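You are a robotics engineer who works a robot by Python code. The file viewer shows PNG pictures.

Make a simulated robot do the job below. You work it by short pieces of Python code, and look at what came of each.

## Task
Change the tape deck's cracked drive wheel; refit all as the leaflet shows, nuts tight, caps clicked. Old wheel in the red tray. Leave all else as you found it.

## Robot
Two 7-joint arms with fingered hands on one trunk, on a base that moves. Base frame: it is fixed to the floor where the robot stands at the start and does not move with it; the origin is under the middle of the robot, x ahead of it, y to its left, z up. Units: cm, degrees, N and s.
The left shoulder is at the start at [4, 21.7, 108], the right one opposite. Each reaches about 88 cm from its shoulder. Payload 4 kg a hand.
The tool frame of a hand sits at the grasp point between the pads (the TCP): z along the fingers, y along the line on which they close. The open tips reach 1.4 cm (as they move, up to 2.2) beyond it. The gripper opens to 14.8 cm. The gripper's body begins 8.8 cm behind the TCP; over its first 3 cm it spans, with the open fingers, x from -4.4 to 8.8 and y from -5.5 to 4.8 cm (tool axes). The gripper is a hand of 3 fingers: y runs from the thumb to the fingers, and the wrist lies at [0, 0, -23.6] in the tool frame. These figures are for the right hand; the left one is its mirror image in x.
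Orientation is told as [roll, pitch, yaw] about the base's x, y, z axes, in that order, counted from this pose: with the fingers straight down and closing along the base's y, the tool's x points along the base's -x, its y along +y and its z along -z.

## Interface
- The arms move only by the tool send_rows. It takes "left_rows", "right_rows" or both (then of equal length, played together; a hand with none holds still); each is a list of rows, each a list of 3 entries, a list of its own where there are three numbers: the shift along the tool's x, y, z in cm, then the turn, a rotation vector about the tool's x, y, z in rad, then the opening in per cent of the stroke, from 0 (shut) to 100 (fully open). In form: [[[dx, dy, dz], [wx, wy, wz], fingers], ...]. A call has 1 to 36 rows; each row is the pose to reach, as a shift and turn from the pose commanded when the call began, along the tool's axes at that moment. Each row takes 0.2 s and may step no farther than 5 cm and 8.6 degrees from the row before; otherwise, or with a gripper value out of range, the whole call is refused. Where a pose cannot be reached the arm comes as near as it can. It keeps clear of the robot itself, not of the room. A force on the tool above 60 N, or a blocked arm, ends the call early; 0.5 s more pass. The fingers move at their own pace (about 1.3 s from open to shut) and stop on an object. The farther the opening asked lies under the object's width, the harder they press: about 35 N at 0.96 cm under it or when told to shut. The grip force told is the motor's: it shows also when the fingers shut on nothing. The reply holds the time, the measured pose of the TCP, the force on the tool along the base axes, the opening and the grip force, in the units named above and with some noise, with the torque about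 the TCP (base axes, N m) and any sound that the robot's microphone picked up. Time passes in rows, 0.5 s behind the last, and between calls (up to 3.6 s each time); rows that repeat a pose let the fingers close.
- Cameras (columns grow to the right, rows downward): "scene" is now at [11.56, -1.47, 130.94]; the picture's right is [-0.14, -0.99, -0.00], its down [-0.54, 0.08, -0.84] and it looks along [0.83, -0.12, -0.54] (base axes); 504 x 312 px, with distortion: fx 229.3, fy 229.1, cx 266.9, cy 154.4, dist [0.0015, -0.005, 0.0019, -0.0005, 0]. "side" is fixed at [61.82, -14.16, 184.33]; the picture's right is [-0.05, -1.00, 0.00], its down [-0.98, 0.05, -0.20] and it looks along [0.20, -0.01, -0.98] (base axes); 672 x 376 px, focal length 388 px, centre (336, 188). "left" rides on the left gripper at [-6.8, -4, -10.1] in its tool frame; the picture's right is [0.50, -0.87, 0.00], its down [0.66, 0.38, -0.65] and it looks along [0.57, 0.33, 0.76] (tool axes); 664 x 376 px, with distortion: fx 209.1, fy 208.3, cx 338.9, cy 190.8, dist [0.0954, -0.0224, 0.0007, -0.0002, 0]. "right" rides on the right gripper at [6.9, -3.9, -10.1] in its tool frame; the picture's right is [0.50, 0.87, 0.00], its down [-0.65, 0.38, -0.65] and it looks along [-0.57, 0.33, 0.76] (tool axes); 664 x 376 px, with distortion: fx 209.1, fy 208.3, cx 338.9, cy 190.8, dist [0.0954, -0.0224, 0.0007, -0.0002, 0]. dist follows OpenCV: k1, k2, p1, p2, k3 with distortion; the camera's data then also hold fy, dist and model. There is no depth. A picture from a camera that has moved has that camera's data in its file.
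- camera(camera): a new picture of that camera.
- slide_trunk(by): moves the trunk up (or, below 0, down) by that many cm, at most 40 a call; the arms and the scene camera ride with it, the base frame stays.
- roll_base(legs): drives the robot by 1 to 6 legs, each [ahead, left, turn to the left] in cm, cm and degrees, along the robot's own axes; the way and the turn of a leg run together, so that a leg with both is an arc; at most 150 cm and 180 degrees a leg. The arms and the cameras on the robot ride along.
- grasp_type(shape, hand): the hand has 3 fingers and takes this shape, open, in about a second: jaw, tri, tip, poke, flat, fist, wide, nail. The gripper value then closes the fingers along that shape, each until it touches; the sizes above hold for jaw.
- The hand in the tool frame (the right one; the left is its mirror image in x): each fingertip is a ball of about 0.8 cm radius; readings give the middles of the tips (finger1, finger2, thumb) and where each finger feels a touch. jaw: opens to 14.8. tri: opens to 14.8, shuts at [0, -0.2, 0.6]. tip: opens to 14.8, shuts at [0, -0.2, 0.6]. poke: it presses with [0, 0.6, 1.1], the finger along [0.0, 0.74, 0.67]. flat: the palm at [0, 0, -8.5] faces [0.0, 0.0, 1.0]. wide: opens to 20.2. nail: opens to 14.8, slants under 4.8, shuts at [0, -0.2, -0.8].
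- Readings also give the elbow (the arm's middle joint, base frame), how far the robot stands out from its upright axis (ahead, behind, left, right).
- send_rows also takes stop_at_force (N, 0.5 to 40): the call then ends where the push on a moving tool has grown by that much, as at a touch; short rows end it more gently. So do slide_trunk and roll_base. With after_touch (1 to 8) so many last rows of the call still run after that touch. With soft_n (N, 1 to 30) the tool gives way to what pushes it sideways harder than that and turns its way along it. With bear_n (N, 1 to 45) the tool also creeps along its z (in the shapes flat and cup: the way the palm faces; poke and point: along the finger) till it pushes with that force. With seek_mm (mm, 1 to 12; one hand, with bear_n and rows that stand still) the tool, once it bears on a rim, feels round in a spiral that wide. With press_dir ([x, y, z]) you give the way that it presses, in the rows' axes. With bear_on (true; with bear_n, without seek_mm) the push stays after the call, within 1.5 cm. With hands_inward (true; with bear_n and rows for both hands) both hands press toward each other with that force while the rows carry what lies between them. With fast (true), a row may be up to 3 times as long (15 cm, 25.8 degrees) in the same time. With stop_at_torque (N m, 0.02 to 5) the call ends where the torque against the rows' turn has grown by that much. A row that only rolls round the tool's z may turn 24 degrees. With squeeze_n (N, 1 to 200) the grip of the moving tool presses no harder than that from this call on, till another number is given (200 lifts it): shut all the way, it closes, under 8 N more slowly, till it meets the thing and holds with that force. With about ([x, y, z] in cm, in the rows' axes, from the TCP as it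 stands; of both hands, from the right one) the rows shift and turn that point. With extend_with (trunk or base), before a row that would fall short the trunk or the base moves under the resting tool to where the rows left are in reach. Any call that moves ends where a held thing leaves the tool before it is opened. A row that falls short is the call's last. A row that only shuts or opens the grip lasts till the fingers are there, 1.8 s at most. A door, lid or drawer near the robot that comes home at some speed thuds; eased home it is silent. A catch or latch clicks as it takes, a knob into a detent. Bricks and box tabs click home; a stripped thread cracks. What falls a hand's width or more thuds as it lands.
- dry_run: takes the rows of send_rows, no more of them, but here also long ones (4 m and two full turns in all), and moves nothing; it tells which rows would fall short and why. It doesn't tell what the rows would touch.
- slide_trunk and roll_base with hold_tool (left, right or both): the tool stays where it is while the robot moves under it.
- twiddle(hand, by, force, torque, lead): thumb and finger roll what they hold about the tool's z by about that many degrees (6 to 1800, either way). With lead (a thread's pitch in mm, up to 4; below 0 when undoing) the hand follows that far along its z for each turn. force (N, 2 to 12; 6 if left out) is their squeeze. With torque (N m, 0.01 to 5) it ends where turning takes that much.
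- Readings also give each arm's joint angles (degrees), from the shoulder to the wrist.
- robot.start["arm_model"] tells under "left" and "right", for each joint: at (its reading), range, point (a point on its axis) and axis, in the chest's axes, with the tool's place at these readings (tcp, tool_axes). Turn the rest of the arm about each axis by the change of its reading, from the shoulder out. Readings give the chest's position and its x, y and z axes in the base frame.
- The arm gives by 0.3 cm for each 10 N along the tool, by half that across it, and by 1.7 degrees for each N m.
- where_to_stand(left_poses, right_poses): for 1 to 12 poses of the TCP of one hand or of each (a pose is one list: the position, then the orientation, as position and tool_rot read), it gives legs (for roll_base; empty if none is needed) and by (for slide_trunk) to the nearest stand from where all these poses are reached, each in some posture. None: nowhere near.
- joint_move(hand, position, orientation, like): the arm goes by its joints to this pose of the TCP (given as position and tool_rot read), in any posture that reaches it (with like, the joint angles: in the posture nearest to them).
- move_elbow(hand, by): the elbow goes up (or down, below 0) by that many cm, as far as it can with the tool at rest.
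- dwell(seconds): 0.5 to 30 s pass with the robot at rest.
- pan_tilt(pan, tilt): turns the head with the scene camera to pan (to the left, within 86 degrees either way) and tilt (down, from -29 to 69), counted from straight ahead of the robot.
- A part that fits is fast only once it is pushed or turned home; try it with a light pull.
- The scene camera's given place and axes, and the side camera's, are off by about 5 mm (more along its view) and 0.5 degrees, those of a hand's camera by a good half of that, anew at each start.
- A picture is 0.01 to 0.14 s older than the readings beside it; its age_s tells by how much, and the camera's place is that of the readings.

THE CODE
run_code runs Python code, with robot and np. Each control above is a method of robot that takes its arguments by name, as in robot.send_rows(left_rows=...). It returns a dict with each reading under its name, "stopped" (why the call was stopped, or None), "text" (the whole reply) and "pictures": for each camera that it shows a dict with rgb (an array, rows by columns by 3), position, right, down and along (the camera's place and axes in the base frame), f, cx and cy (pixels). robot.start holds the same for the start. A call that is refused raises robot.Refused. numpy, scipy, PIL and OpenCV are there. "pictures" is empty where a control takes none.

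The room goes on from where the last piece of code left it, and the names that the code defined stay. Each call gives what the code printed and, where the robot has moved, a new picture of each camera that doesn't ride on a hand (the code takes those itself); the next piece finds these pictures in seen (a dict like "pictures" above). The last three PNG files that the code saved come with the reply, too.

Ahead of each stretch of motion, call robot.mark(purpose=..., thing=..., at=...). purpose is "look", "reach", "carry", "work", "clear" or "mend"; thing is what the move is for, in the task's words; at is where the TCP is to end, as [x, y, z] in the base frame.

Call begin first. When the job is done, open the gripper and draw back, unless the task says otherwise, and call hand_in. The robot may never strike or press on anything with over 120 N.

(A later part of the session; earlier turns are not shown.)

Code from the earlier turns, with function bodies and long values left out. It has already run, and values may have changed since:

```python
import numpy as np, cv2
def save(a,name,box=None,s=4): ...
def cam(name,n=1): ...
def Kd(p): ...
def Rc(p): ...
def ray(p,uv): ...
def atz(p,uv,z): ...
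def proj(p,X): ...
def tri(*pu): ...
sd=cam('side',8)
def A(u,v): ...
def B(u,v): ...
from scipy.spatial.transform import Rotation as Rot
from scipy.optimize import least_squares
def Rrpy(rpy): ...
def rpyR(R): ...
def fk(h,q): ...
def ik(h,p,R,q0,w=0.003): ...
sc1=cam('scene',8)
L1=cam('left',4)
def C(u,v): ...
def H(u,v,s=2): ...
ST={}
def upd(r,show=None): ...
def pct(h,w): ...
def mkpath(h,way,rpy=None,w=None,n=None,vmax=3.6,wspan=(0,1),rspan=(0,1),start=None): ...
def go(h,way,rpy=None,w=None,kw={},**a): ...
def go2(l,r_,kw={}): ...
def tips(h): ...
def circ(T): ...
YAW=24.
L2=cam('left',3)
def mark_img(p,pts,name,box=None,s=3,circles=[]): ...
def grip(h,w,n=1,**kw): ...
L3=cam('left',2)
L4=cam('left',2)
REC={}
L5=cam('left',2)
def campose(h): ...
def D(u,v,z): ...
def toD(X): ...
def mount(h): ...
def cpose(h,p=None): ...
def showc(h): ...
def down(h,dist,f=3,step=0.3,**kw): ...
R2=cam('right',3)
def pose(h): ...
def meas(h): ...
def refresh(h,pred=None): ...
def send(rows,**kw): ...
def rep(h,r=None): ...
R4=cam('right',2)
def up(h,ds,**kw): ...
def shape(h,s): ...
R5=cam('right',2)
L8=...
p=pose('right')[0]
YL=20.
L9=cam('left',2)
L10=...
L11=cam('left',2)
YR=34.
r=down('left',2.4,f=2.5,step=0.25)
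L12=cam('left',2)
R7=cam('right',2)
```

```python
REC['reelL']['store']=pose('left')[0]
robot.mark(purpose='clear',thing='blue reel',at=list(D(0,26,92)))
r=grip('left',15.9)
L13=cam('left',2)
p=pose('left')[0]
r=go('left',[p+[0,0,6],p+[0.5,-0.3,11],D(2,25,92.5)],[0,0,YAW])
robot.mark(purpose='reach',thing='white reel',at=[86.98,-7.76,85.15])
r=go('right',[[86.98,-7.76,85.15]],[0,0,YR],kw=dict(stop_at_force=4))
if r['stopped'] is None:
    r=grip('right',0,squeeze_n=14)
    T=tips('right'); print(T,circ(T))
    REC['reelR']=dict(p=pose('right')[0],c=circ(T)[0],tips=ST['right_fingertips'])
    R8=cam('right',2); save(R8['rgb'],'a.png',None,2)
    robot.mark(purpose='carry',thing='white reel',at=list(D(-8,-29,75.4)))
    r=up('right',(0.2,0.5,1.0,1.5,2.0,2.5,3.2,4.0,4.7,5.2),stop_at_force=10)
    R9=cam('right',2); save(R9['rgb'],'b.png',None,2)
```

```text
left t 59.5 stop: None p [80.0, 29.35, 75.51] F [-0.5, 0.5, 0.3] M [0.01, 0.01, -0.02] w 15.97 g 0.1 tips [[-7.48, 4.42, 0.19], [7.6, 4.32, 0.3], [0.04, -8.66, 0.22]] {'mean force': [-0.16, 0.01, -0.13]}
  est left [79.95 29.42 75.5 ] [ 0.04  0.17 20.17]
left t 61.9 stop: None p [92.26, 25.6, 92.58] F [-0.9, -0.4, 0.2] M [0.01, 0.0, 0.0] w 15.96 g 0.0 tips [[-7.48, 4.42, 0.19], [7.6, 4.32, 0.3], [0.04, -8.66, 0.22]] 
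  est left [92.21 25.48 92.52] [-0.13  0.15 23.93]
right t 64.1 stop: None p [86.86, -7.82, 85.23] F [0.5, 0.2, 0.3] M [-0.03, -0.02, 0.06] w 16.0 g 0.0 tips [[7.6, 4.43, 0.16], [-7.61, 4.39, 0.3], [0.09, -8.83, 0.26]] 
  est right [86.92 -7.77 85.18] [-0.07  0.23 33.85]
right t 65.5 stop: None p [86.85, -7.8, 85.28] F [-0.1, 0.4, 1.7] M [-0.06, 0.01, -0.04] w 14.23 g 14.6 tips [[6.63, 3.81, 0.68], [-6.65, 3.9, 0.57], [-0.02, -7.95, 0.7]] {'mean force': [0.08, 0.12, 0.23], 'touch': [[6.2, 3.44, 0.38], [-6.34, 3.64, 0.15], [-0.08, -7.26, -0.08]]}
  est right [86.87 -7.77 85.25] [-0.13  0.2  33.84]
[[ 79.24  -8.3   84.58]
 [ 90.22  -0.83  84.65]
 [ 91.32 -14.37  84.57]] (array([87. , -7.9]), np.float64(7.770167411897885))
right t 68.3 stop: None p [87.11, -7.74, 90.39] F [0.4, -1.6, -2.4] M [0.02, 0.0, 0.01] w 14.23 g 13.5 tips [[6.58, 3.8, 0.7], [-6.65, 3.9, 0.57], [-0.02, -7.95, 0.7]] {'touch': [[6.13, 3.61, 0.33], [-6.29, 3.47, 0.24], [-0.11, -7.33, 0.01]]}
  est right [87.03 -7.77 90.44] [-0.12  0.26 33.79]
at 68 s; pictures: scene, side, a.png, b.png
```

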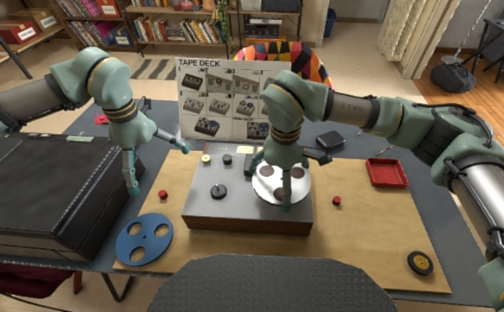

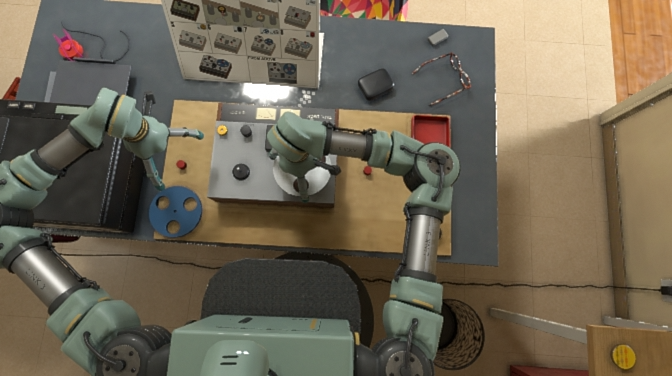

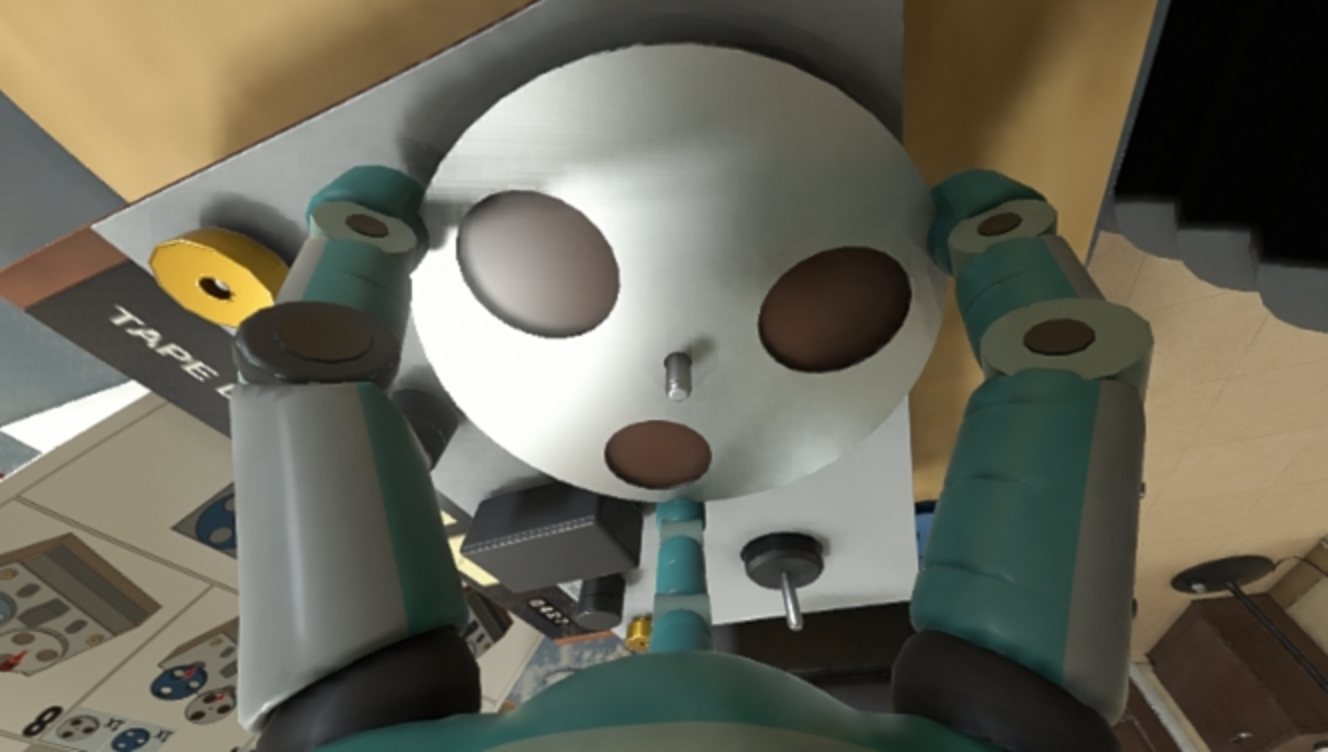

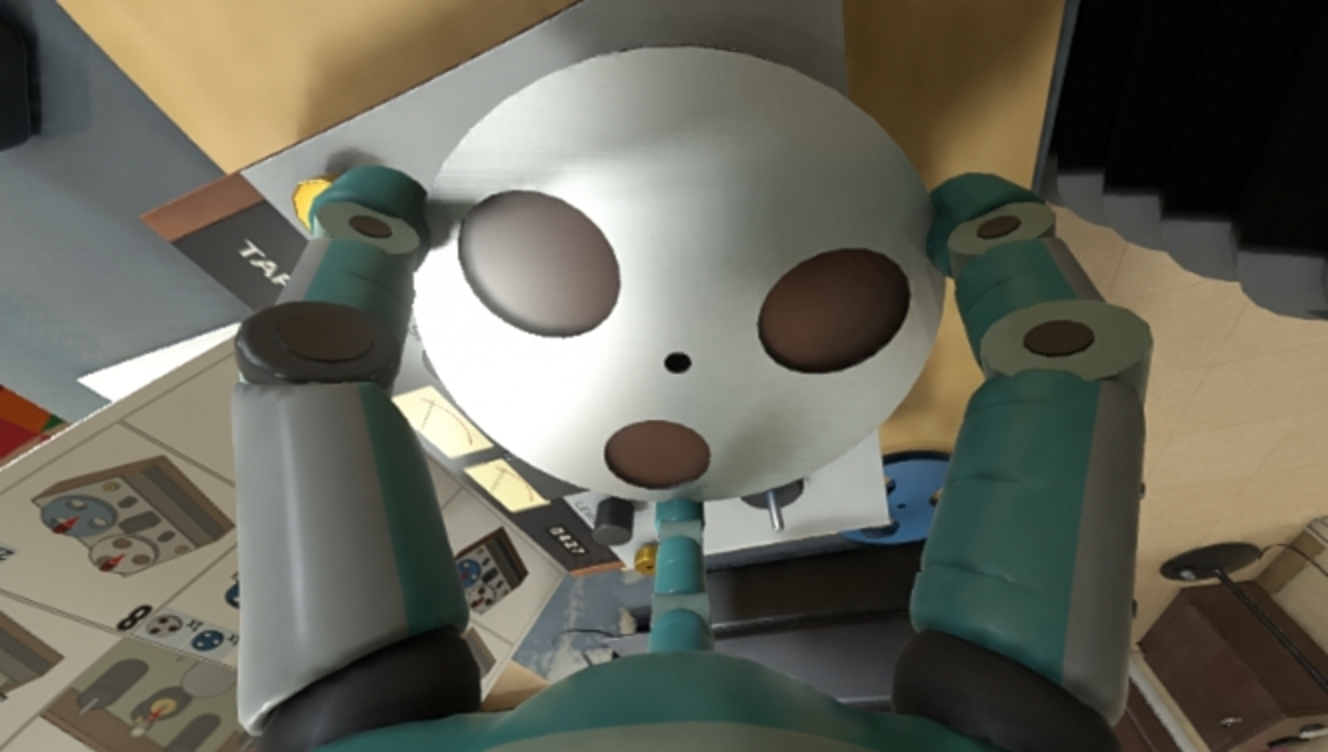

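```python
sc2=cam('scene',6); sd2=cam('side',6)
save(sc2['rgb'],'a.png',(180,140,260,220),12)
for n,a in [('knobR top',[(R7,H(443,377)),(sc1,C(763,768)),(sd,B(618,530))]),('knobR top',[(R7,H(443,377)),(sc1,C(763,768))]),('nutR top',[(R2,H(379,245)),(R8,H(216,289)),(sc1,C(915,790))]),('knobL top',[(R7,H(608,547)),(R9,H(611,532)),(sd,B(381,519))]),('knobL',[(R7,H(608,547)),(sc2,(226.8,157.0))]),('nutL',[(sc1,C(247,760)),(R7,H(650,576))]),('spL',[(R7,H(780,543)),(L9,H(682,391))]),('spR',[(R8,H(677,392)),(L11,H(1207,252))]),('plateBR',[(R8,H(91,225)),(R2,H(302,219))])]:
    X,e=tri(*a); print(n,X,e,toD(X))
```

```text
knobR top [98.37 -7.94 85.07] [0.4, 0.4, 0.7] [11.38 -7.54]
knobR top [98.66 -8.26 84.84] [0.17, 0.17] [11.69 -7.84]
nutR top [ 98.01 -14.88  83.97] [0.13, 0.03, 0.11] [ 11.68 -14.49]
knobL top [100.4    8.67  84.31] [0.15, 0.28, 0.41] [11.8   9.18]
knobL [99.76  7.45 85.23] [0.11, 0.11] [11.28  7.91]
nutL [100.31  14.11  84.35] [0.22, 0.22] [11.19 14.59]
spL [88.53  8.96 86.77] [0.03, 0.03] [-0.04  8.33]
spR [87.02 -7.74 86.65] [0.13, 0.13] [ 0.06 -8.43]
plateBR [100.34 -17.47  82.85] [0.06, 0.06] [ 14.25 -16.84]
at 68 s; pictures: a.png
```

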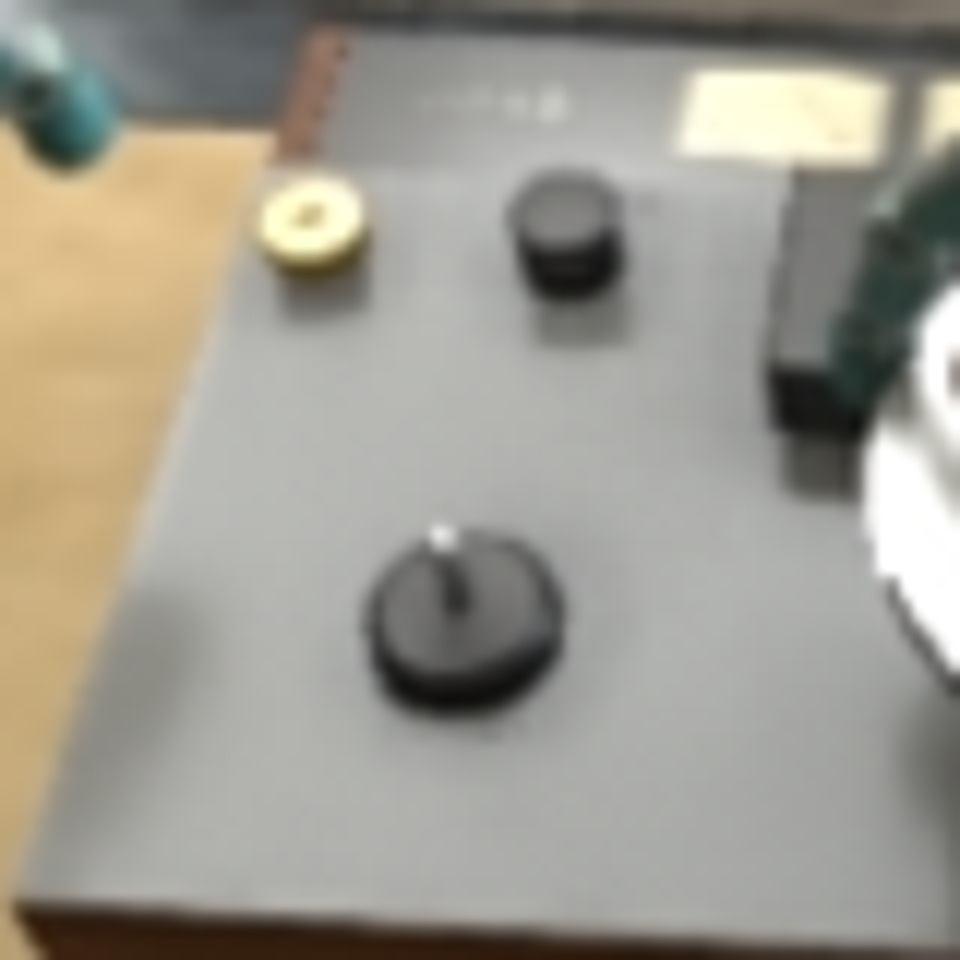

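```python
robot.mark(purpose='reach',thing='left knob',at=list(D(11.5,7.85,84.9)))
shape('left','jaw')
robot.mark(purpose='carry',thing='white reel',at=list(D(-8,-29,75.5)))
r=go2(dict(way=[D(9.5,13,92),D(11.5,7.85,89)],rpy=[0,0,YAW],w=4.6),dict(way=[D(-4,-20,90.5),D(-7.8,-28.5,87),D(-8,-29,76.6)],rpy=[0,0,YR]))
r=down('right',1.8,f=2.5,step=0.2)
L14=cam('left',3); save(L14['rgb'],'a.png',None,2)
R10=cam('right',2); save(R10['rgb'],'b.png',None,2)
```

```text
left t 69.2 stop: None p [92.28, 25.58, 92.57] F [-0.4, 0.3, -1.4] M [0.01, -0.02, 0.01] w 14.79 g 0.0 tips [[-7.13, 4.22, 0.55], [7.14, 4.08, 0.55], [-0.03, -8.19, 0.63]] 
left t 73.1 stop: None p [99.98, 7.25, 88.88] F [-0.3, 0.0, -0.2] M [-0.01, -0.05, -0.02] w 4.55 g 0.1 tips [[-2.71, 1.49, 0.54], [2.68, 1.63, 0.6], [-0.02, -3.09, 0.57]] 
right t 73.1 stop: None p [76.94, -27.45, 76.39] F [-0.1, -0.9, -1.4] M [0.01, -0.01, 0.01] w 14.23 g 13.8 tips [[6.58, 3.72, 0.74], [-6.66, 3.78, 0.64], [-0.02, -7.95, 0.7]] {'touch': [[6.12, 3.5, 0.42], [-6.29, 3.45, 0.31], [-0.08, -7.23, -0.04]]}
  est left [99.95  7.3  88.92] [-0.03 -0.03 23.91]
  est right [ 77.03 -27.46  76.48] [ 0.04 -0.01 33.83]
right t 74.8 stop: stopped in row 6 (right hand): the force on the tool changed by as much as was asked; the commanded pose now lies on the row's line, as far along as the tool got p [77.06, -27.31, 75.54] F [0.8, -0.4, -0.5] M [-0.01, -0.02, 0.02] w 14.23 g 14.6 tips [[6.58, 3.72, 0.74], [-6.66, 3.78, 0.64], [0.08, -8.01, 0.73]] {'stopped in row 6 (right hand)': "the force on the tool changed by as much as was asked; the commanded pose now lies on the row's line, as far along as the tool got", 'touch': [[6.06, 3.48, 0.43], [-6.31, 3.52, 0.34], [-0.02, -7.34, -0.02]]}
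  est right [ 77.13 -27.26  75.58] [ 0.01  0.03 33.82]
at 75 s; pictures: scene, side, a.png, b.png
```

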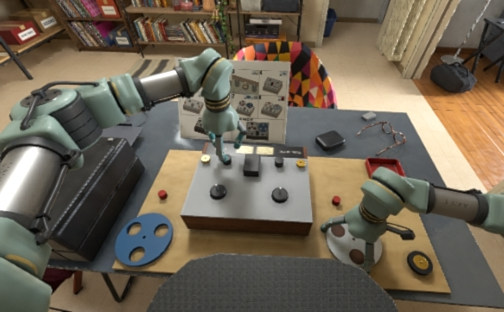

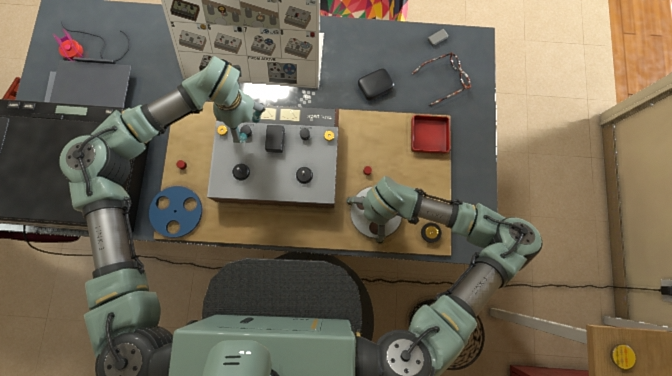

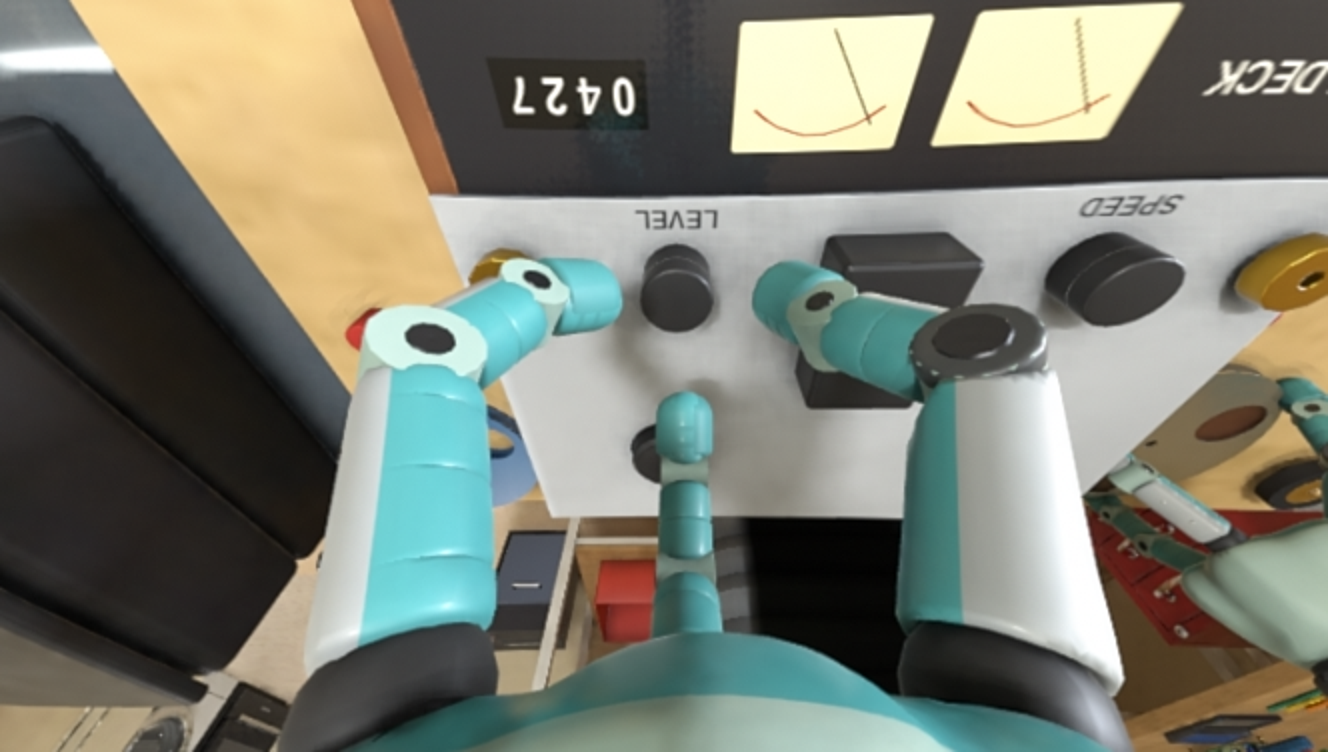

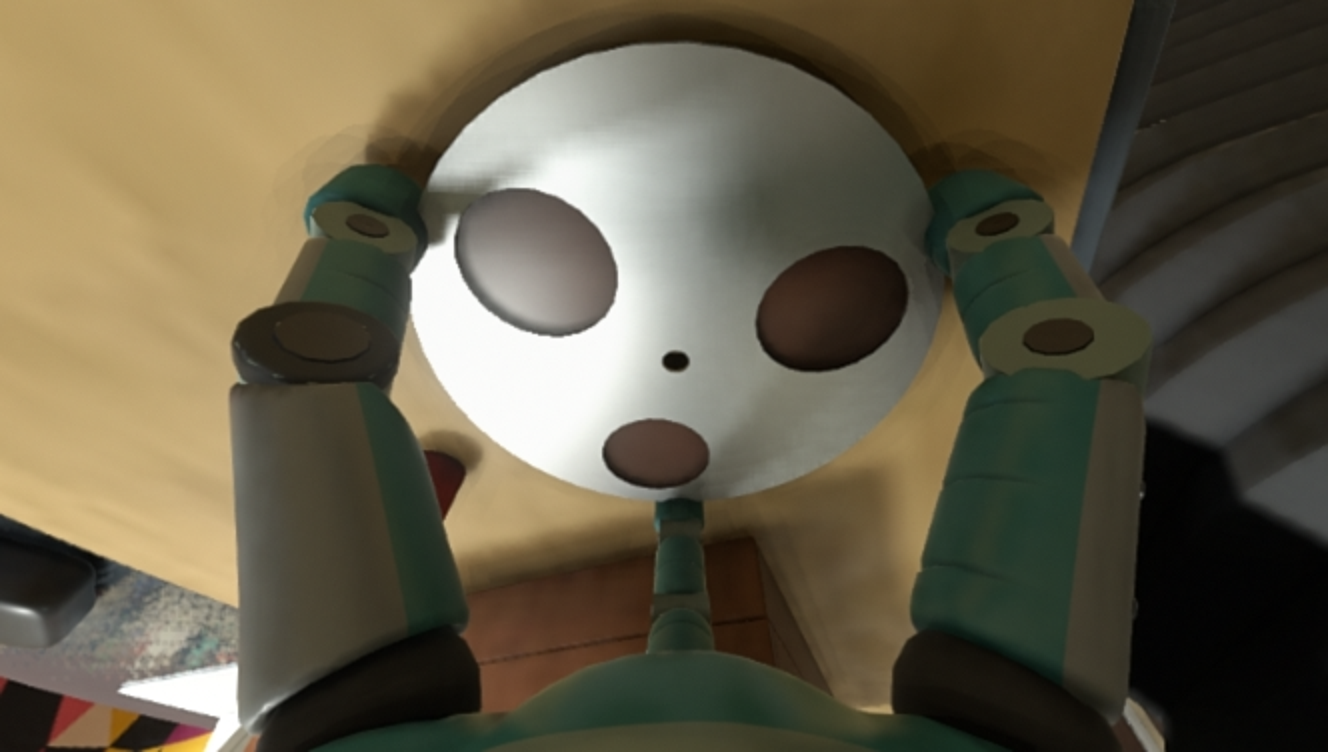

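```python
REC['reelR']['store']=pose('right')[0]
def Z(u,v,x0,y0,s): return (x0+(u+.5)/s-.5,y0+(v+.5)/s-.5)
OBS=[('capLt','left',L2,H(683,264)),('capLt','left',L3,Z(463,477,230,60,4)),('capLt','left',L4,Z(463,480,230,60,4)),
('spL','left',L5,Z(571,492,200,20,4)),('spL','left',L8,H(681,297)),('spL','left',L9,H(682,391)),('spL','left',L10,H(683,390)),
('pFL','left',L1,H(557,193)),('pFL','left',L8,H(529,377)),('pFL','left',L9,H(509,463)),('pFL','left',L14,H(552,517)),
('blk','left',L2,H(884,54)),('blk','left',L8,H(902,88)),('blk','left',L9,H(999,98)),('blk','left',L11,H(897,68)),('blk','left',L14,H(808,407)),
('spR','left',L11,H(1207,252)),('capRt','left',L2,H(1158,254)),('kR','left',L14,H(1130,287)),('kR','right',R7,H(443,377)),
('nR','left',L14,H(1309,280)),('nR','right',R2,H(379,245)),('nR','right',R8,H(216,289)),
('kL','left',L14,H(677,301)),('kL','right',R7,H(608,547)),('kL','right',R9,H(611,532)),
('capRt','right',R2,H(675,274)),('capRt','right',R4,Z(436,494,230,60,4)),
('spR','right',R5,Z(413,371,200,20,3)),('spR','right',R7,H(680,311)),('spR','right',R8,H(677,392)),
('spL','right',R2,H(815,488)),('spL','right',R7,H(780,543)),('spL','right',R8,H(795,622)),('spL','right',R9,H(778,527)),
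('pFL','right',R7,H(894,537)),('pFL','right',R9,H(889,524)),
('pBR','right',R2,H(302,219)),('pBR','right',R8,H(91,225)),('pBR','right',R9,H(240,172)),('pBR','right',R7,H(216,179)),
('rL','left',L10,H(684,361)),('rR','right',R8,H(677,361))]
PRI={'capLt':[88.56,9.07,None],'spL':[88.56,9.07,None],'capRt':[86.99,-7.82,None],'spR':[86.99,-7.82,None],'rL':[88.57,9.08,85.12],'rR':[87.0,-7.88,85.12]}
def corr(p,c,d=np.zeros(3)):
    q=dict(p); R=Rc(p); R2_=R@Rot.from_rotvec(np.radians(c[3:6])).as_matrix()
    q['position']=np.array(p['position'])+R@c[:3]+d; q['right'],q['down'],q['along']=R2_.T; return q
def bundle(OBS,PRI):
    names=sorted({o[0] for o in OBS}); pics=[]
    for o in OBS:
        if not any(o[2] is p for p in pics): pics.append(o[2])
    idx=lambda p:[i for i,q in enumerate(pics) if q is p][0]
    X0=[]
    for n in names:
        oo=[(o[2],o[3]) for o in OBS if o[0]==n]
        X0.append(atz(*oo[0],85) if len(oo)<2 else tri(*oo)[0])
    x0=np.r_[np.zeros(12),np.ravel(X0),np.zeros(3*len(pics))]; k=12+3*len(names)
    II=[idx(o[2]) for o in OBS]
    def f(x):
        c={'left':x[:6],'right':x[6:12]}; X=dict(zip(names,x[12:k].reshape(-1,3))); d=x[k:].reshape(-1,3)
        res=[x[:12]/0.3,x[k:]/0.07]
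        for (n,h,p,uv),i in zip(OBS,II): res.append((proj(corr(p,c[h],d[i]),X[n])-uv)/0.7)
        for n,v in PRI.items(): res.append([(X[n][i]-v[i])/(0.06 if i<2 else 0.15) for i in range(3) if v[i] is not None])
        return np.concatenate(res)
    s=least_squares(f,x0,loss='soft_l1'); x=s.x
    print('rms',np.sqrt(np.mean(s.fun**2)))
    return {'left':x[:6],'right':x[6:12]},dict(zip(names,x[12:k].reshape(-1,3)))
CAL,XX=bundle(OBS,PRI); print(CAL)
for n,X in XX.items(): print(n,X,toD(X))
def cc(h,n=2): return corr(cam(h,n),CAL[h])
```

```text
rms 0.4348950631776894
{'left': array([-0.11, -0.15,  0.02, -0.43, -0.11, -0.12]), 'right': array([-0.11, -0.19,  0.24, -0.03,  0.12, -0.12])}
blk [93.81  2.12 85.21] [5.87 2.04]
capLt [88.56  9.07 87.25] [-0.02  8.44]
capRt [86.97 -7.85 87.37] [ 0.02 -8.55]
kL [99.74  7.45 84.89] [11.26  7.91]
kR [98.35 -8.39 84.79] [11.4  -7.99]
nR [ 97.53 -14.87  84.17] [ 11.2  -14.52]
pBR [100.33 -17.44  82.68] [ 14.24 -16.81]
pFL [82.32 18.1  82.89] [-7.1  16.83]
rL [88.56  9.06 85.18] [-0.02  8.44]
rR [86.98 -7.86 85.15] [ 0.03 -8.56]
spL [88.57  9.07 86.49] [-0.01  8.45]
spR [87.02 -7.79 86.45] [ 0.06 -8.48]
at 75 s; pictures: none, as the robot has not moved
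```

```python
robot.mark(purpose='clear',thing='white reel',at=list(D(4,-25,92)))
r=grip('right',15.9)
R11=cc('right')
p=pose('right')[0]
r=go('right',[p+[0,0,6],p+[1,0,11],D(5,-25,92)],[0,0,YR])
robot.mark(purpose='reach',thing='left knob',at=[99.74,7.45,84.7])
r=go('left',[[99.76,7.43,87],[99.74,7.45,84.7]],[0,0,YAW],w=4.3,kw=dict(stop_at_force=4))
if r['stopped'] is None:
    r=grip('left',0,squeeze_n=20)
    T=tips('left'); print(T,circ(T))
    REC['knobL']=dict(p=pose('left')[0],c=circ(T)[0],tips=ST['left_fingertips'])
    L15=cc('left'); save(L15['rgb'],'a.png',(200,20,480,260),3)
    robot.mark(purpose='work',thing='left knob',at=[99.74,7.45,88.7])
    r=up('left',(0.15,0.35,0.6,0.9,1.3,1.9,2.7,3.5,4.0),stop_at_force=25,squeeze_n=25)
    L16=cc('left'); save(L16['rgb'],'b.png',(200,20,480,260),3)
```

```text
right t 76.2 stop: None p [77.04, -27.35, 75.51] F [0.7, 0.1, -0.5] M [0.0, 0.02, -0.01] w 15.8 g 0.0 tips [[7.53, 4.39, 0.3], [-7.39, 4.43, 0.28], [0.03, -8.76, 0.27]] {'mean force': [0.05, -0.21, -0.28]}
  est right [ 77.12 -27.32  75.58] [ 0.08 -0.08 33.86]
right t 78.7 stop: None p [90.24, -24.8, 92.16] F [-0.6, -0.8, 0.7] M [0.01, -0.04, 0.01] w 15.85 g 0.0 tips [[7.56, 4.38, 0.26], [-7.39, 4.43, 0.28], [0.03, -8.76, 0.27]] 
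  est right [ 90.31 -24.72  92.1 ] [ 0.09 -0.05 34.22]
left t 80.8 stop: None p [99.64, 7.49, 84.71] F [-0.9, 0.0, 0.1] M [0.01, 0.04, 0.0] w 4.44 g 0.0 tips [[-2.68, 1.48, 0.6], [2.65, 1.52, 0.69], [-0.04, -2.95, 0.62]] 
  est left [99.64  7.47 84.7 ] [-0.1   0.07 23.94]
left t 83.0 stop: None p [99.69, 7.5, 84.55] F [-1.4, 1.1, -0.4] M [-0.04, 0.02, 0.03] w 2.32 g 14.4 tips [[-1.62, 1.0, 0.56], [1.53, 0.9, 0.5], [0.0, -1.66, 0.53]] {'mean force': [-0.29, 0.07, 0.09], 'touch': [[-1.27, 0.74, 0.41], [1.13, 0.75, 0.41], [-0.04, -1.15, 0.37]]}
  est left [99.63  7.45 84.61] [-0.01  0.07 23.9 ]
[[100.71   9.02  84.05]
 [ 97.87   7.65  84.11]
 [100.3    5.93  84.08]] (array([99.65,  7.59]), np.float64(1.781259071774628))
left t 86.1 stop: None p [99.74, 7.38, 88.7] F [0.6, 0.1, -0.2] M [0.01, 0.0, 0.03] w 2.27 g 24.5 tips [[-1.62, 1.0, 0.56], [1.54, 0.88, 0.41], [0.03, -1.64, 0.46]] {'heard': 'pop', 'touch': [[-1.44, 0.67, 0.53], [0.98, 0.93, 0.43], [-0.05, -1.11, 0.38]]}
  est left [99.7   7.39 88.65] [-0.11 -0.05 23.84]
at 86 s; pictures: scene, side, a.png, b.png
```

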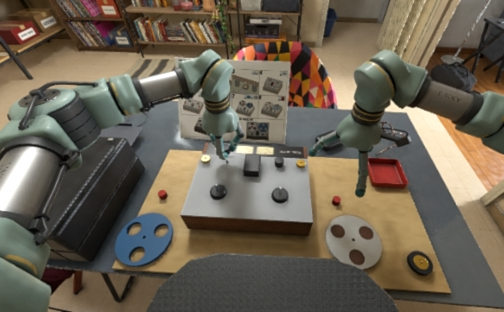

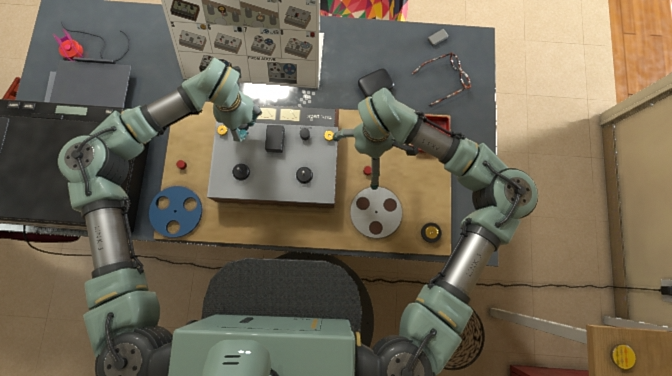

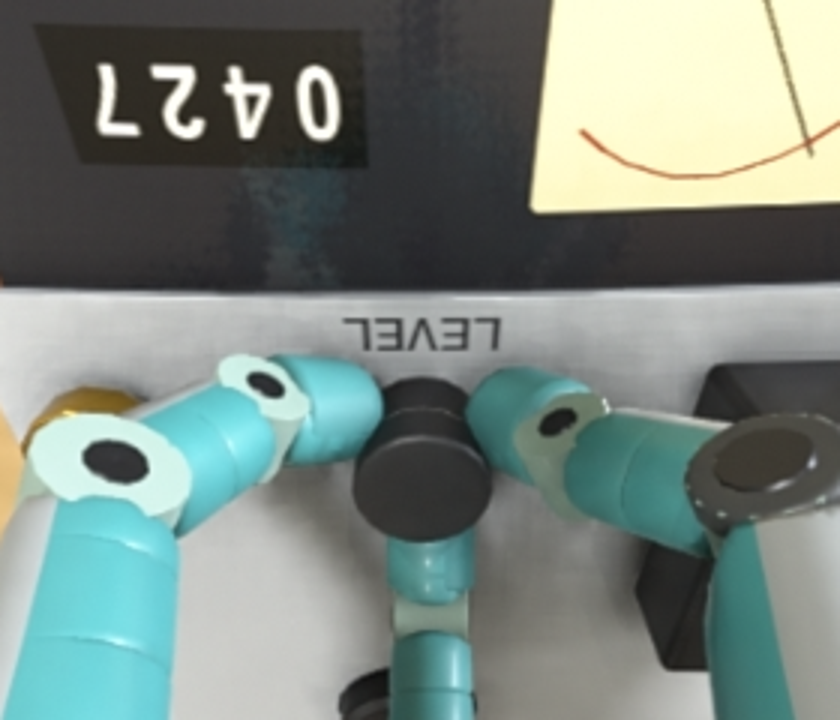

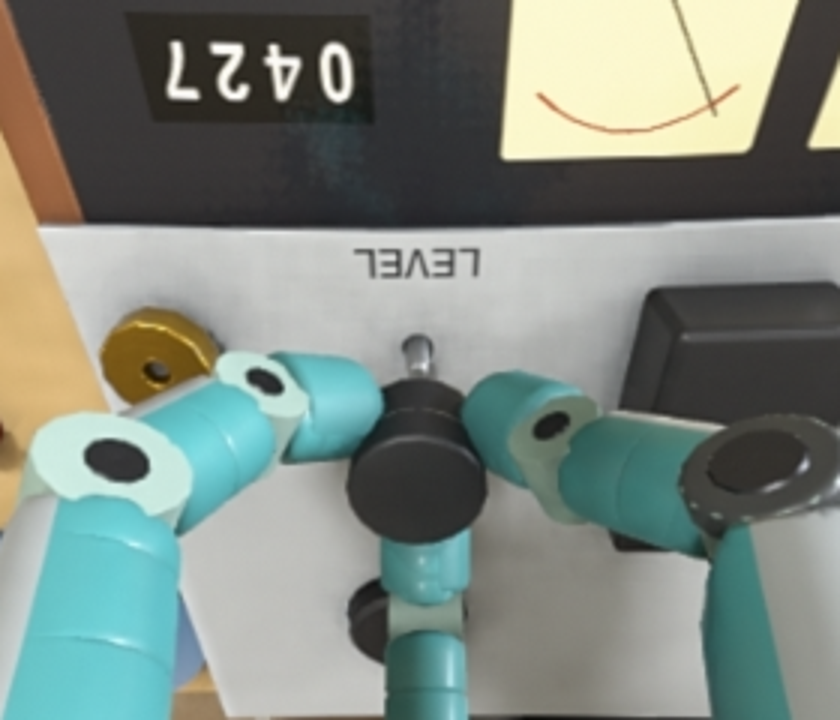

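```python
robot.mark(purpose='reach',thing='right knob',at=[98.3,-8.35,84.7])
shape('right','jaw')
robot.mark(purpose='carry',thing='left knob',at=list(D(9,25.3,75.9)))
r=go2(dict(way=[D(10.5,17,89),D(9,24.5,86),D(9,25.3,77)],rpy=[0,0,YAW]),dict(way=[D(10,-12.5,91.5),[98.3,-8.35,88.5]],rpy=[0,0,YAW],w=4.4))
r=down('left',1.8,f=2.5,step=0.2)
REC['knobL']['store']=pose('left')[0]
L17=cc('left'); save(L17['rgb'],'a.png',(200,20,480,260),3)
R12=cc('right',3); mark_img(R12,[XX['kR'],XX['nR']],'b.png',None,2)
```

```text
right t 87.0 stop: None p [90.26, -24.82, 92.2] F [-0.1, -0.5, 0.5] M [0.0, 0.03, 0.0] w 14.71 g 0.0 tips [[7.05, 4.12, 0.56], [-7.18, 4.12, 0.57], [0.01, -8.21, 0.59]] 
left t 90.6 stop: None p [99.15, 25.02, 76.98] F [-0.4, 0.1, -0.5] M [-0.01, 0.0, -0.03] w 2.28 g 24.2 tips [[-1.62, 1.0, 0.56], [1.52, 1.04, 0.35], [0.03, -1.64, 0.46]] {'touch': [[-1.44, 0.82, 0.49], [0.97, 0.95, 0.41], [-0.11, -1.09, 0.43]]}
right t 90.6 stop: None p [98.32, -8.31, 88.6] F [-0.3, -0.4, 0.2] M [0.0, -0.01, 0.0] w 4.36 g 0.0 tips [[2.54, 1.51, 0.69], [-2.58, 1.45, 0.61], [-0.09, -2.98, 0.57]] 
  est left [99.11 24.99 77.01] [-0.09  0.05 23.92]
  est right [98.32 -8.36 88.56] [-0.1  -0.4  24.35]
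left t 93.0 stop: stopped in row 9 (left hand): the force on the tool changed by as much as was asked; the commanded pose now lies on the row's line, as far along as the tool got p [99.14, 24.99, 75.67] F [-0.5, -0.4, 0.1] M [0.02, -0.03, -0.06] w 2.3 g 24.9 tips [[-1.62, 1.0, 0.56], [1.52, 1.04, 0.35], [0.03, -1.64, 0.46]] {'stopped in row 9 (left hand)': "the force on the tool changed by as much as was asked; the commanded pose now lies on the row's line, as far along as the tool got", 'touch': [[-1.32, 0.78, 0.54], [1.0, 0.94, 0.41], [-0.14, -1.17, 0.39]]}
  est left [99.11 24.95 75.62] [-0.06  0.02 23.9 ]
at 93 s; pictures: scene, side, a.png, b.png
```

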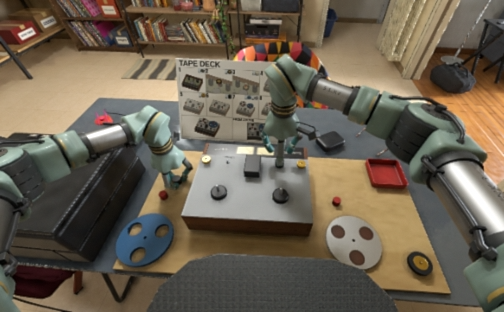

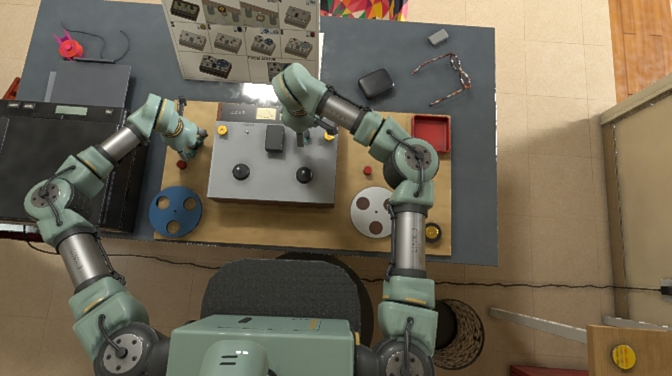

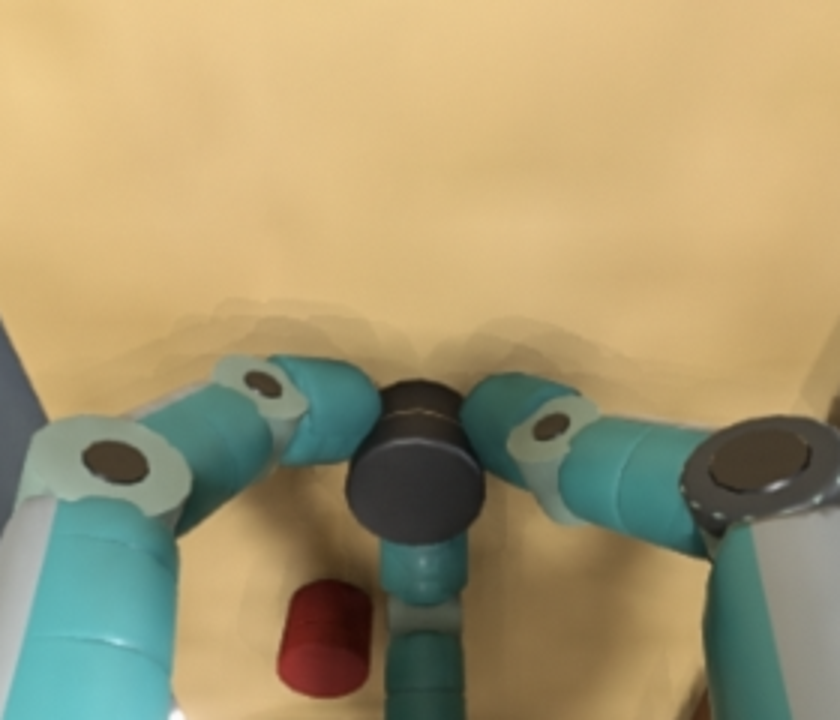

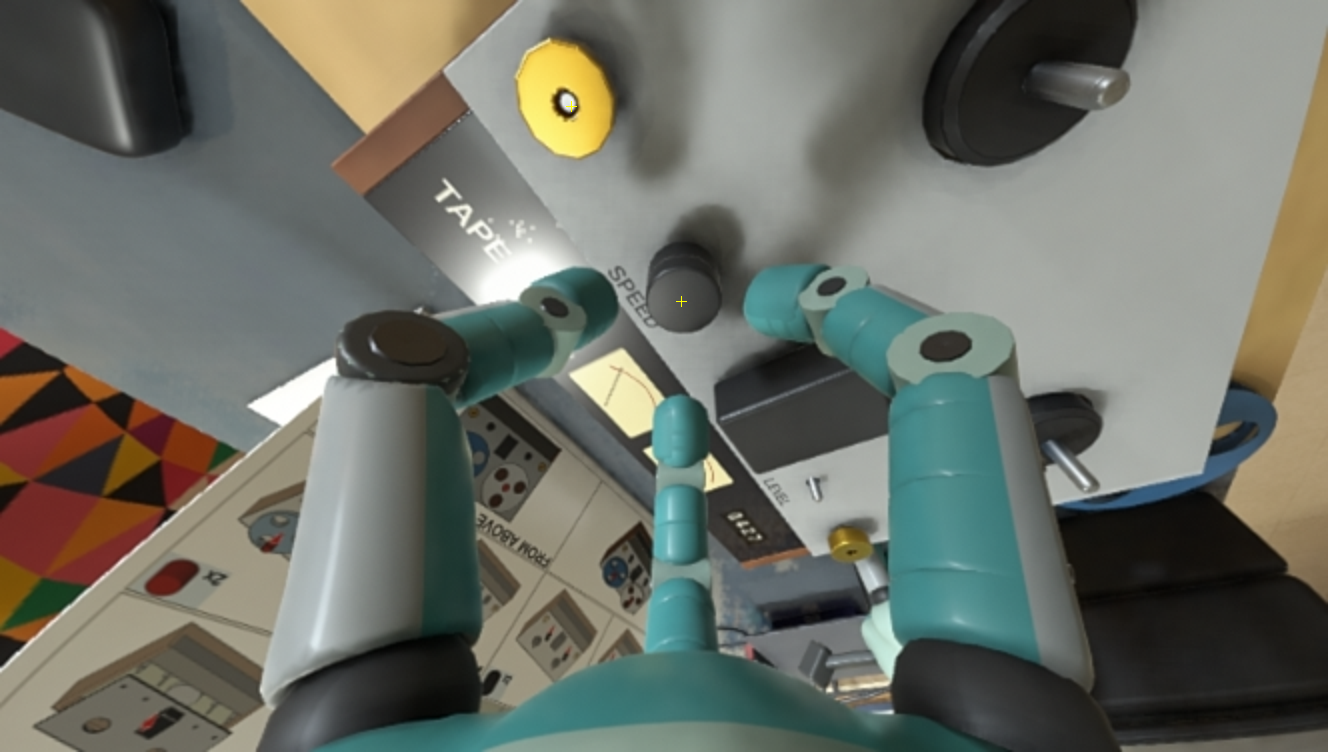

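```python
kR=atz(R12,H(684,300),84.8); print(kR,toD(kR))
robot.mark(purpose='clear',thing='left knob',at=list(D(10,24,90)))
r=grip('left',4.0)
L18=cc('left')
p=pose('left')[0]
r=go('left',[p+[0,0,6],D(10,24.5,90)],[0,0,YAW])
robot.mark(purpose='reach',thing='right knob',at=[98.25,-8.37,84.7])
r=go('right',[[98.25,-8.37,84.7]],[0,0,YAW],w=4.2,kw=dict(stop_at_force=4))
if r['stopped'] is None:
    r=grip('right',0,squeeze_n=20)
    T=tips('right'); print(T,circ(T))
    REC['knobR']=dict(p=pose('right')[0],c=circ(T)[0],tips=ST['right_fingertips'])
    R13=cc('right'); save(R13['rgb'],'a.png',(200,20,480,260),3)
    robot.mark(purpose='work',thing='right knob',at=[98.25,-8.37,88.7])
    r=up('right',(0.15,0.35,0.6,0.9,1.3,1.9,2.7,3.5,4.0),stop_at_force=25,squeeze_n=25)
    R14=cc('right'); save(R14['rgb'],'b.png',None,2)
```

```text
[98.23 -8.36 84.8 ] [11.27 -7.98]
left t 94.6 stop: None p [99.2, 24.95, 75.7] F [0.0, -0.9, 2.4] M [0.04, 0.04, 0.02] w 4.12 g 0.0 tips [[-2.62, 1.48, 0.56], [2.32, 1.43, 0.6], [0.02, -2.79, 0.65]] {'mean force': [-0.06, -0.32, 1.06], 'touch': [[-2.5, 1.51, 1.49], [2.29, 1.46, 1.49], None]}
  est left [99.11 24.98 75.68] [-0.07  0.05 23.89]
left t 96.4 stop: None p [100.06, 24.22, 89.98] F [0.1, 0.0, -0.1] M [-0.01, 0.0, -0.01] w 4.1 g 0.1 tips [[-2.4, 1.37, 0.59], [2.43, 1.42, 0.54], [0.02, -2.79, 0.65]] 
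  est left [100.04  24.18  89.96] [-0.21  0.08 24.23]
right t 98.5 stop: None p [98.16, -8.29, 84.4] F [0.0, 0.2, 0.0] M [0.0, 0.03, 0.01] w 4.17 g 0.0 tips [[2.41, 1.39, 0.65], [-2.45, 1.48, 0.67], [-0.01, -2.91, 0.59]] 
  est right [98.22 -8.31 84.57] [-0.14 -0.24 23.69]
right t 100.0 stop: None p [98.18, -8.34, 84.4] F [-0.9, -0.1, 0.3] M [-0.01, 0.05, -0.03] w 2.22 g 14.5 tips [[1.64, 0.94, 0.64], [-1.48, 0.89, 0.53], [-0.03, -1.87, 0.54]] {'mean force': [-0.27, 0.03, 0.5], 'touch': [[1.24, 0.58, 0.63], [-1.16, 0.6, 0.48], [-0.09, -1.39, 0.53]]}
  est right [98.19 -8.29 84.5 ] [-0.1  -0.13 23.69]
[[96.31 -8.09 83.86]
 [99.19 -6.88 83.97]
 [98.97 -9.99 83.97]] (array([98.12, -8.37]), np.float64(1.8309359927439666))
right t 102.7 stop: None p [98.24, -8.44, 88.62] F [0.0, 0.0, -0.2] M [-0.02, 0.0, 0.05] w 2.22 g 17.0 tips [[1.68, 0.94, 0.61], [-1.48, 0.91, 0.5], [-0.03, -1.87, 0.54]] {'heard': 'pop', 'touch': [[1.23, 0.57, 0.68], [-1.03, 0.57, 0.48], [0.0, -1.41, 0.52]]}
  est right [98.22 -8.35 88.59] [-0.11 -0.21 23.7 ]
at 103 s; pictures: scene, side, a.png, b.png
```

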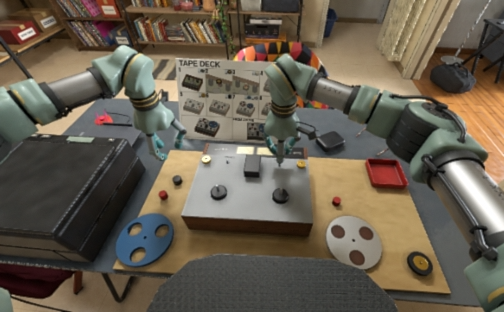

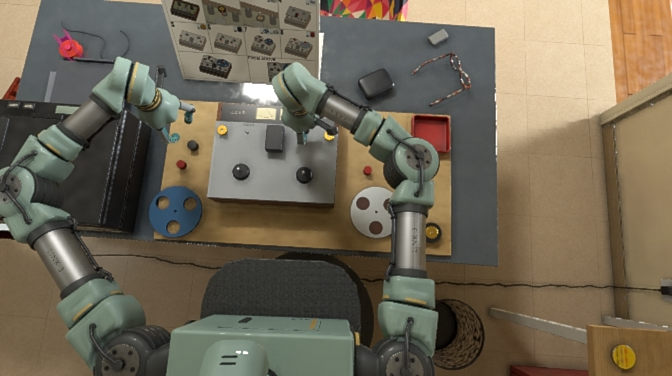

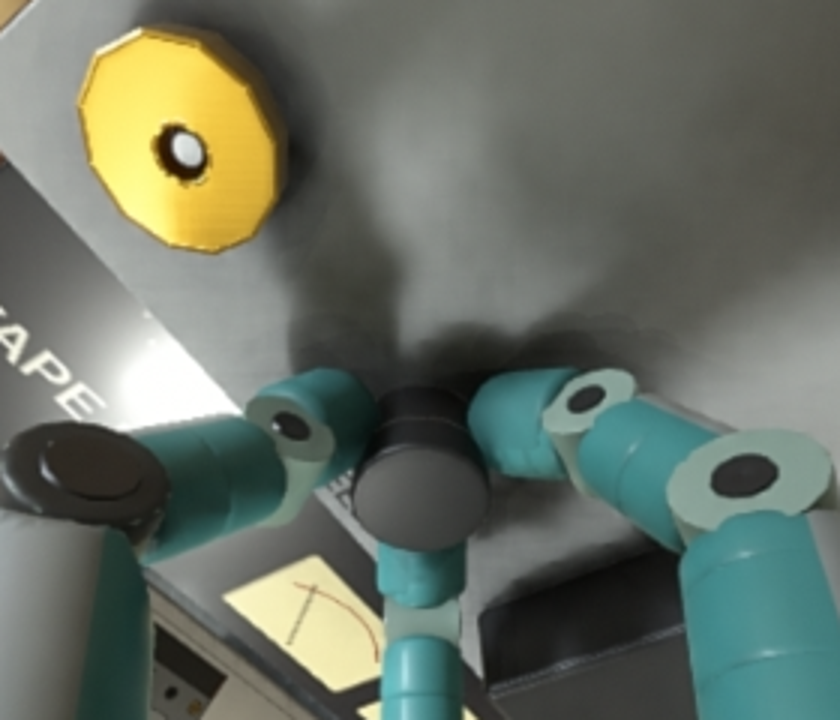

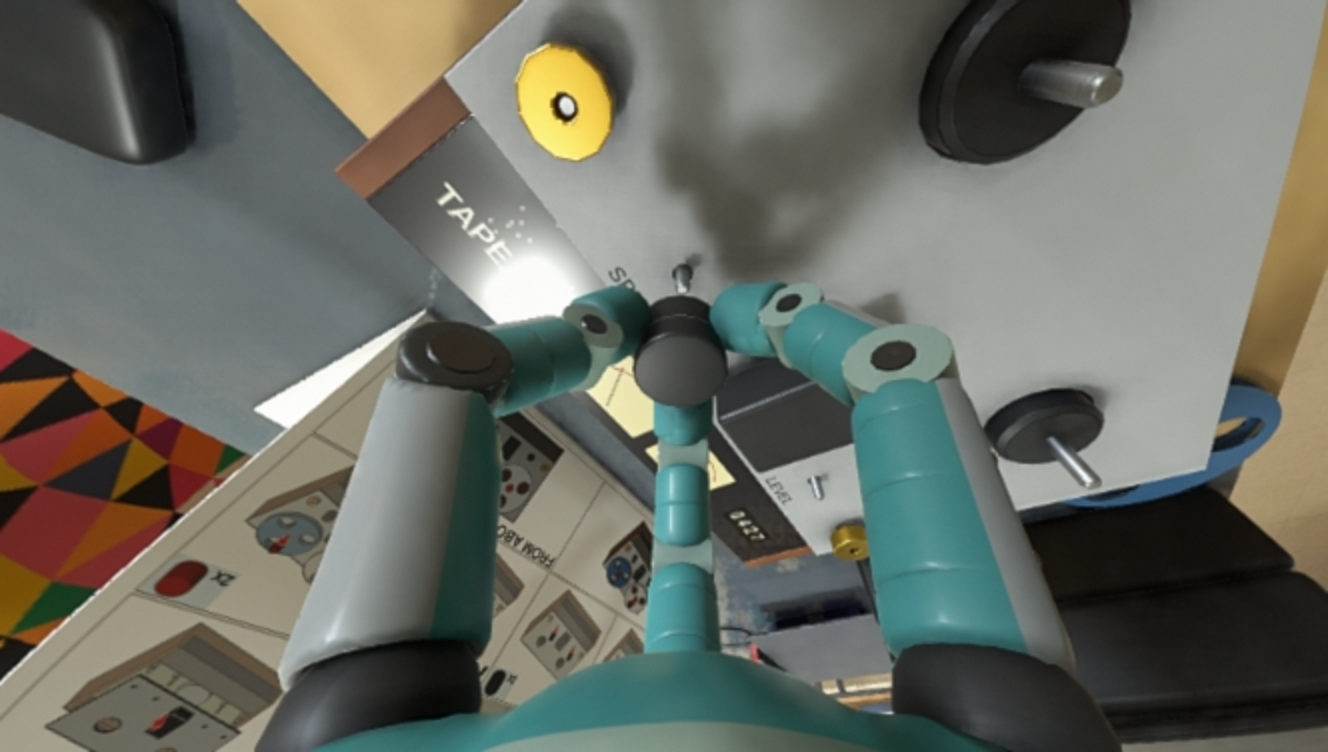

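```python
robot.mark(purpose='reach',thing='left nut',at=list(D(11.25,14.5,84.4)))
shape('left','tip')
robot.mark(purpose='carry',thing='right knob',at=list(D(10,-30,75.6)))
r=go2(dict(way=[D(11.25,14.5,88)],rpy=[0,0,YAW],w=4.6),dict(way=[D(10.6,-19,89),D(10,-28.5,85),D(10,-30,76.6)],rpy=[0,0,YAW]))
r=down('right',1.6,f=2.5,step=0.2)
REC['knobR']['store']=pose('right')[0]
L19=cc('left',3); mark_img(L19,list(tips('left'))+[D(11.25,14.5,84.17)],'a.png',None,2)
R15=cc('right'); save(R15['rgb'],'b.png',None,2)
```

```text
left t 103.6 stop: None p [100.08, 24.22, 89.98] F [-0.7, 0.1, 0.4] M [-0.02, -0.01, -0.01] w 14.69 g 0.1 tips [[-6.98, 4.15, 0.68], [7.05, 4.02, 0.61], [0.0, -8.15, 0.56]] 
left t 107.5 stop: None p [100.58, 14.02, 87.94] F [0.5, -0.5, 0.1] M [0.02, 0.01, 0.04] w 4.63 g 0.1 tips [[-2.61, 1.51, 0.59], [2.64, 1.48, 0.6], [0.01, -3.06, 0.53]] 
right t 107.5 stop: None p [94.7, -30.02, 76.64] F [-0.1, 0.3, -0.5] M [-0.04, -0.02, -0.02] w 2.22 g 17.3 tips [[1.68, 0.94, 0.61], [-1.51, 0.83, 0.5], [-0.03, -1.87, 0.54]] {'touch': [[1.32, 0.52, 0.55], [-1.08, 0.49, 0.48], [0.04, -1.41, 0.47]]}
  est left [100.43  14.01  87.92] [ 0.22 -0.1  24.32]
  est right [ 94.79 -30.14  76.63] [ 0.09  0.28 24.2 ]
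right t 109.4 stop: stopped in row 7 (right hand): the force on the tool changed by as much as was asked; the commanded pose now lies on the row's line, as far along as the tool got p [94.82, -30.09, 75.78] F [-0.4, -0.2, 0.6] M [0.02, -0.04, 0.01] w 2.19 g 21.2 tips [[1.56, 0.88, 0.63], [-1.51, 0.83, 0.5], [-0.03, -1.87, 0.54]] {'stopped in row 7 (right hand)': "the force on the tool changed by as much as was asked; the commanded pose now lies on the row's line, as far along as the tool got", 'touch': [[1.2, 0.5, 0.51], [-1.06, 0.52, 0.49], [0.09, -1.34, 0.58]]}
  est right [ 94.87 -30.11  75.78] [ 0.1   0.33 24.19]
at 109 s; pictures: scene, side, a.png, b.png
```

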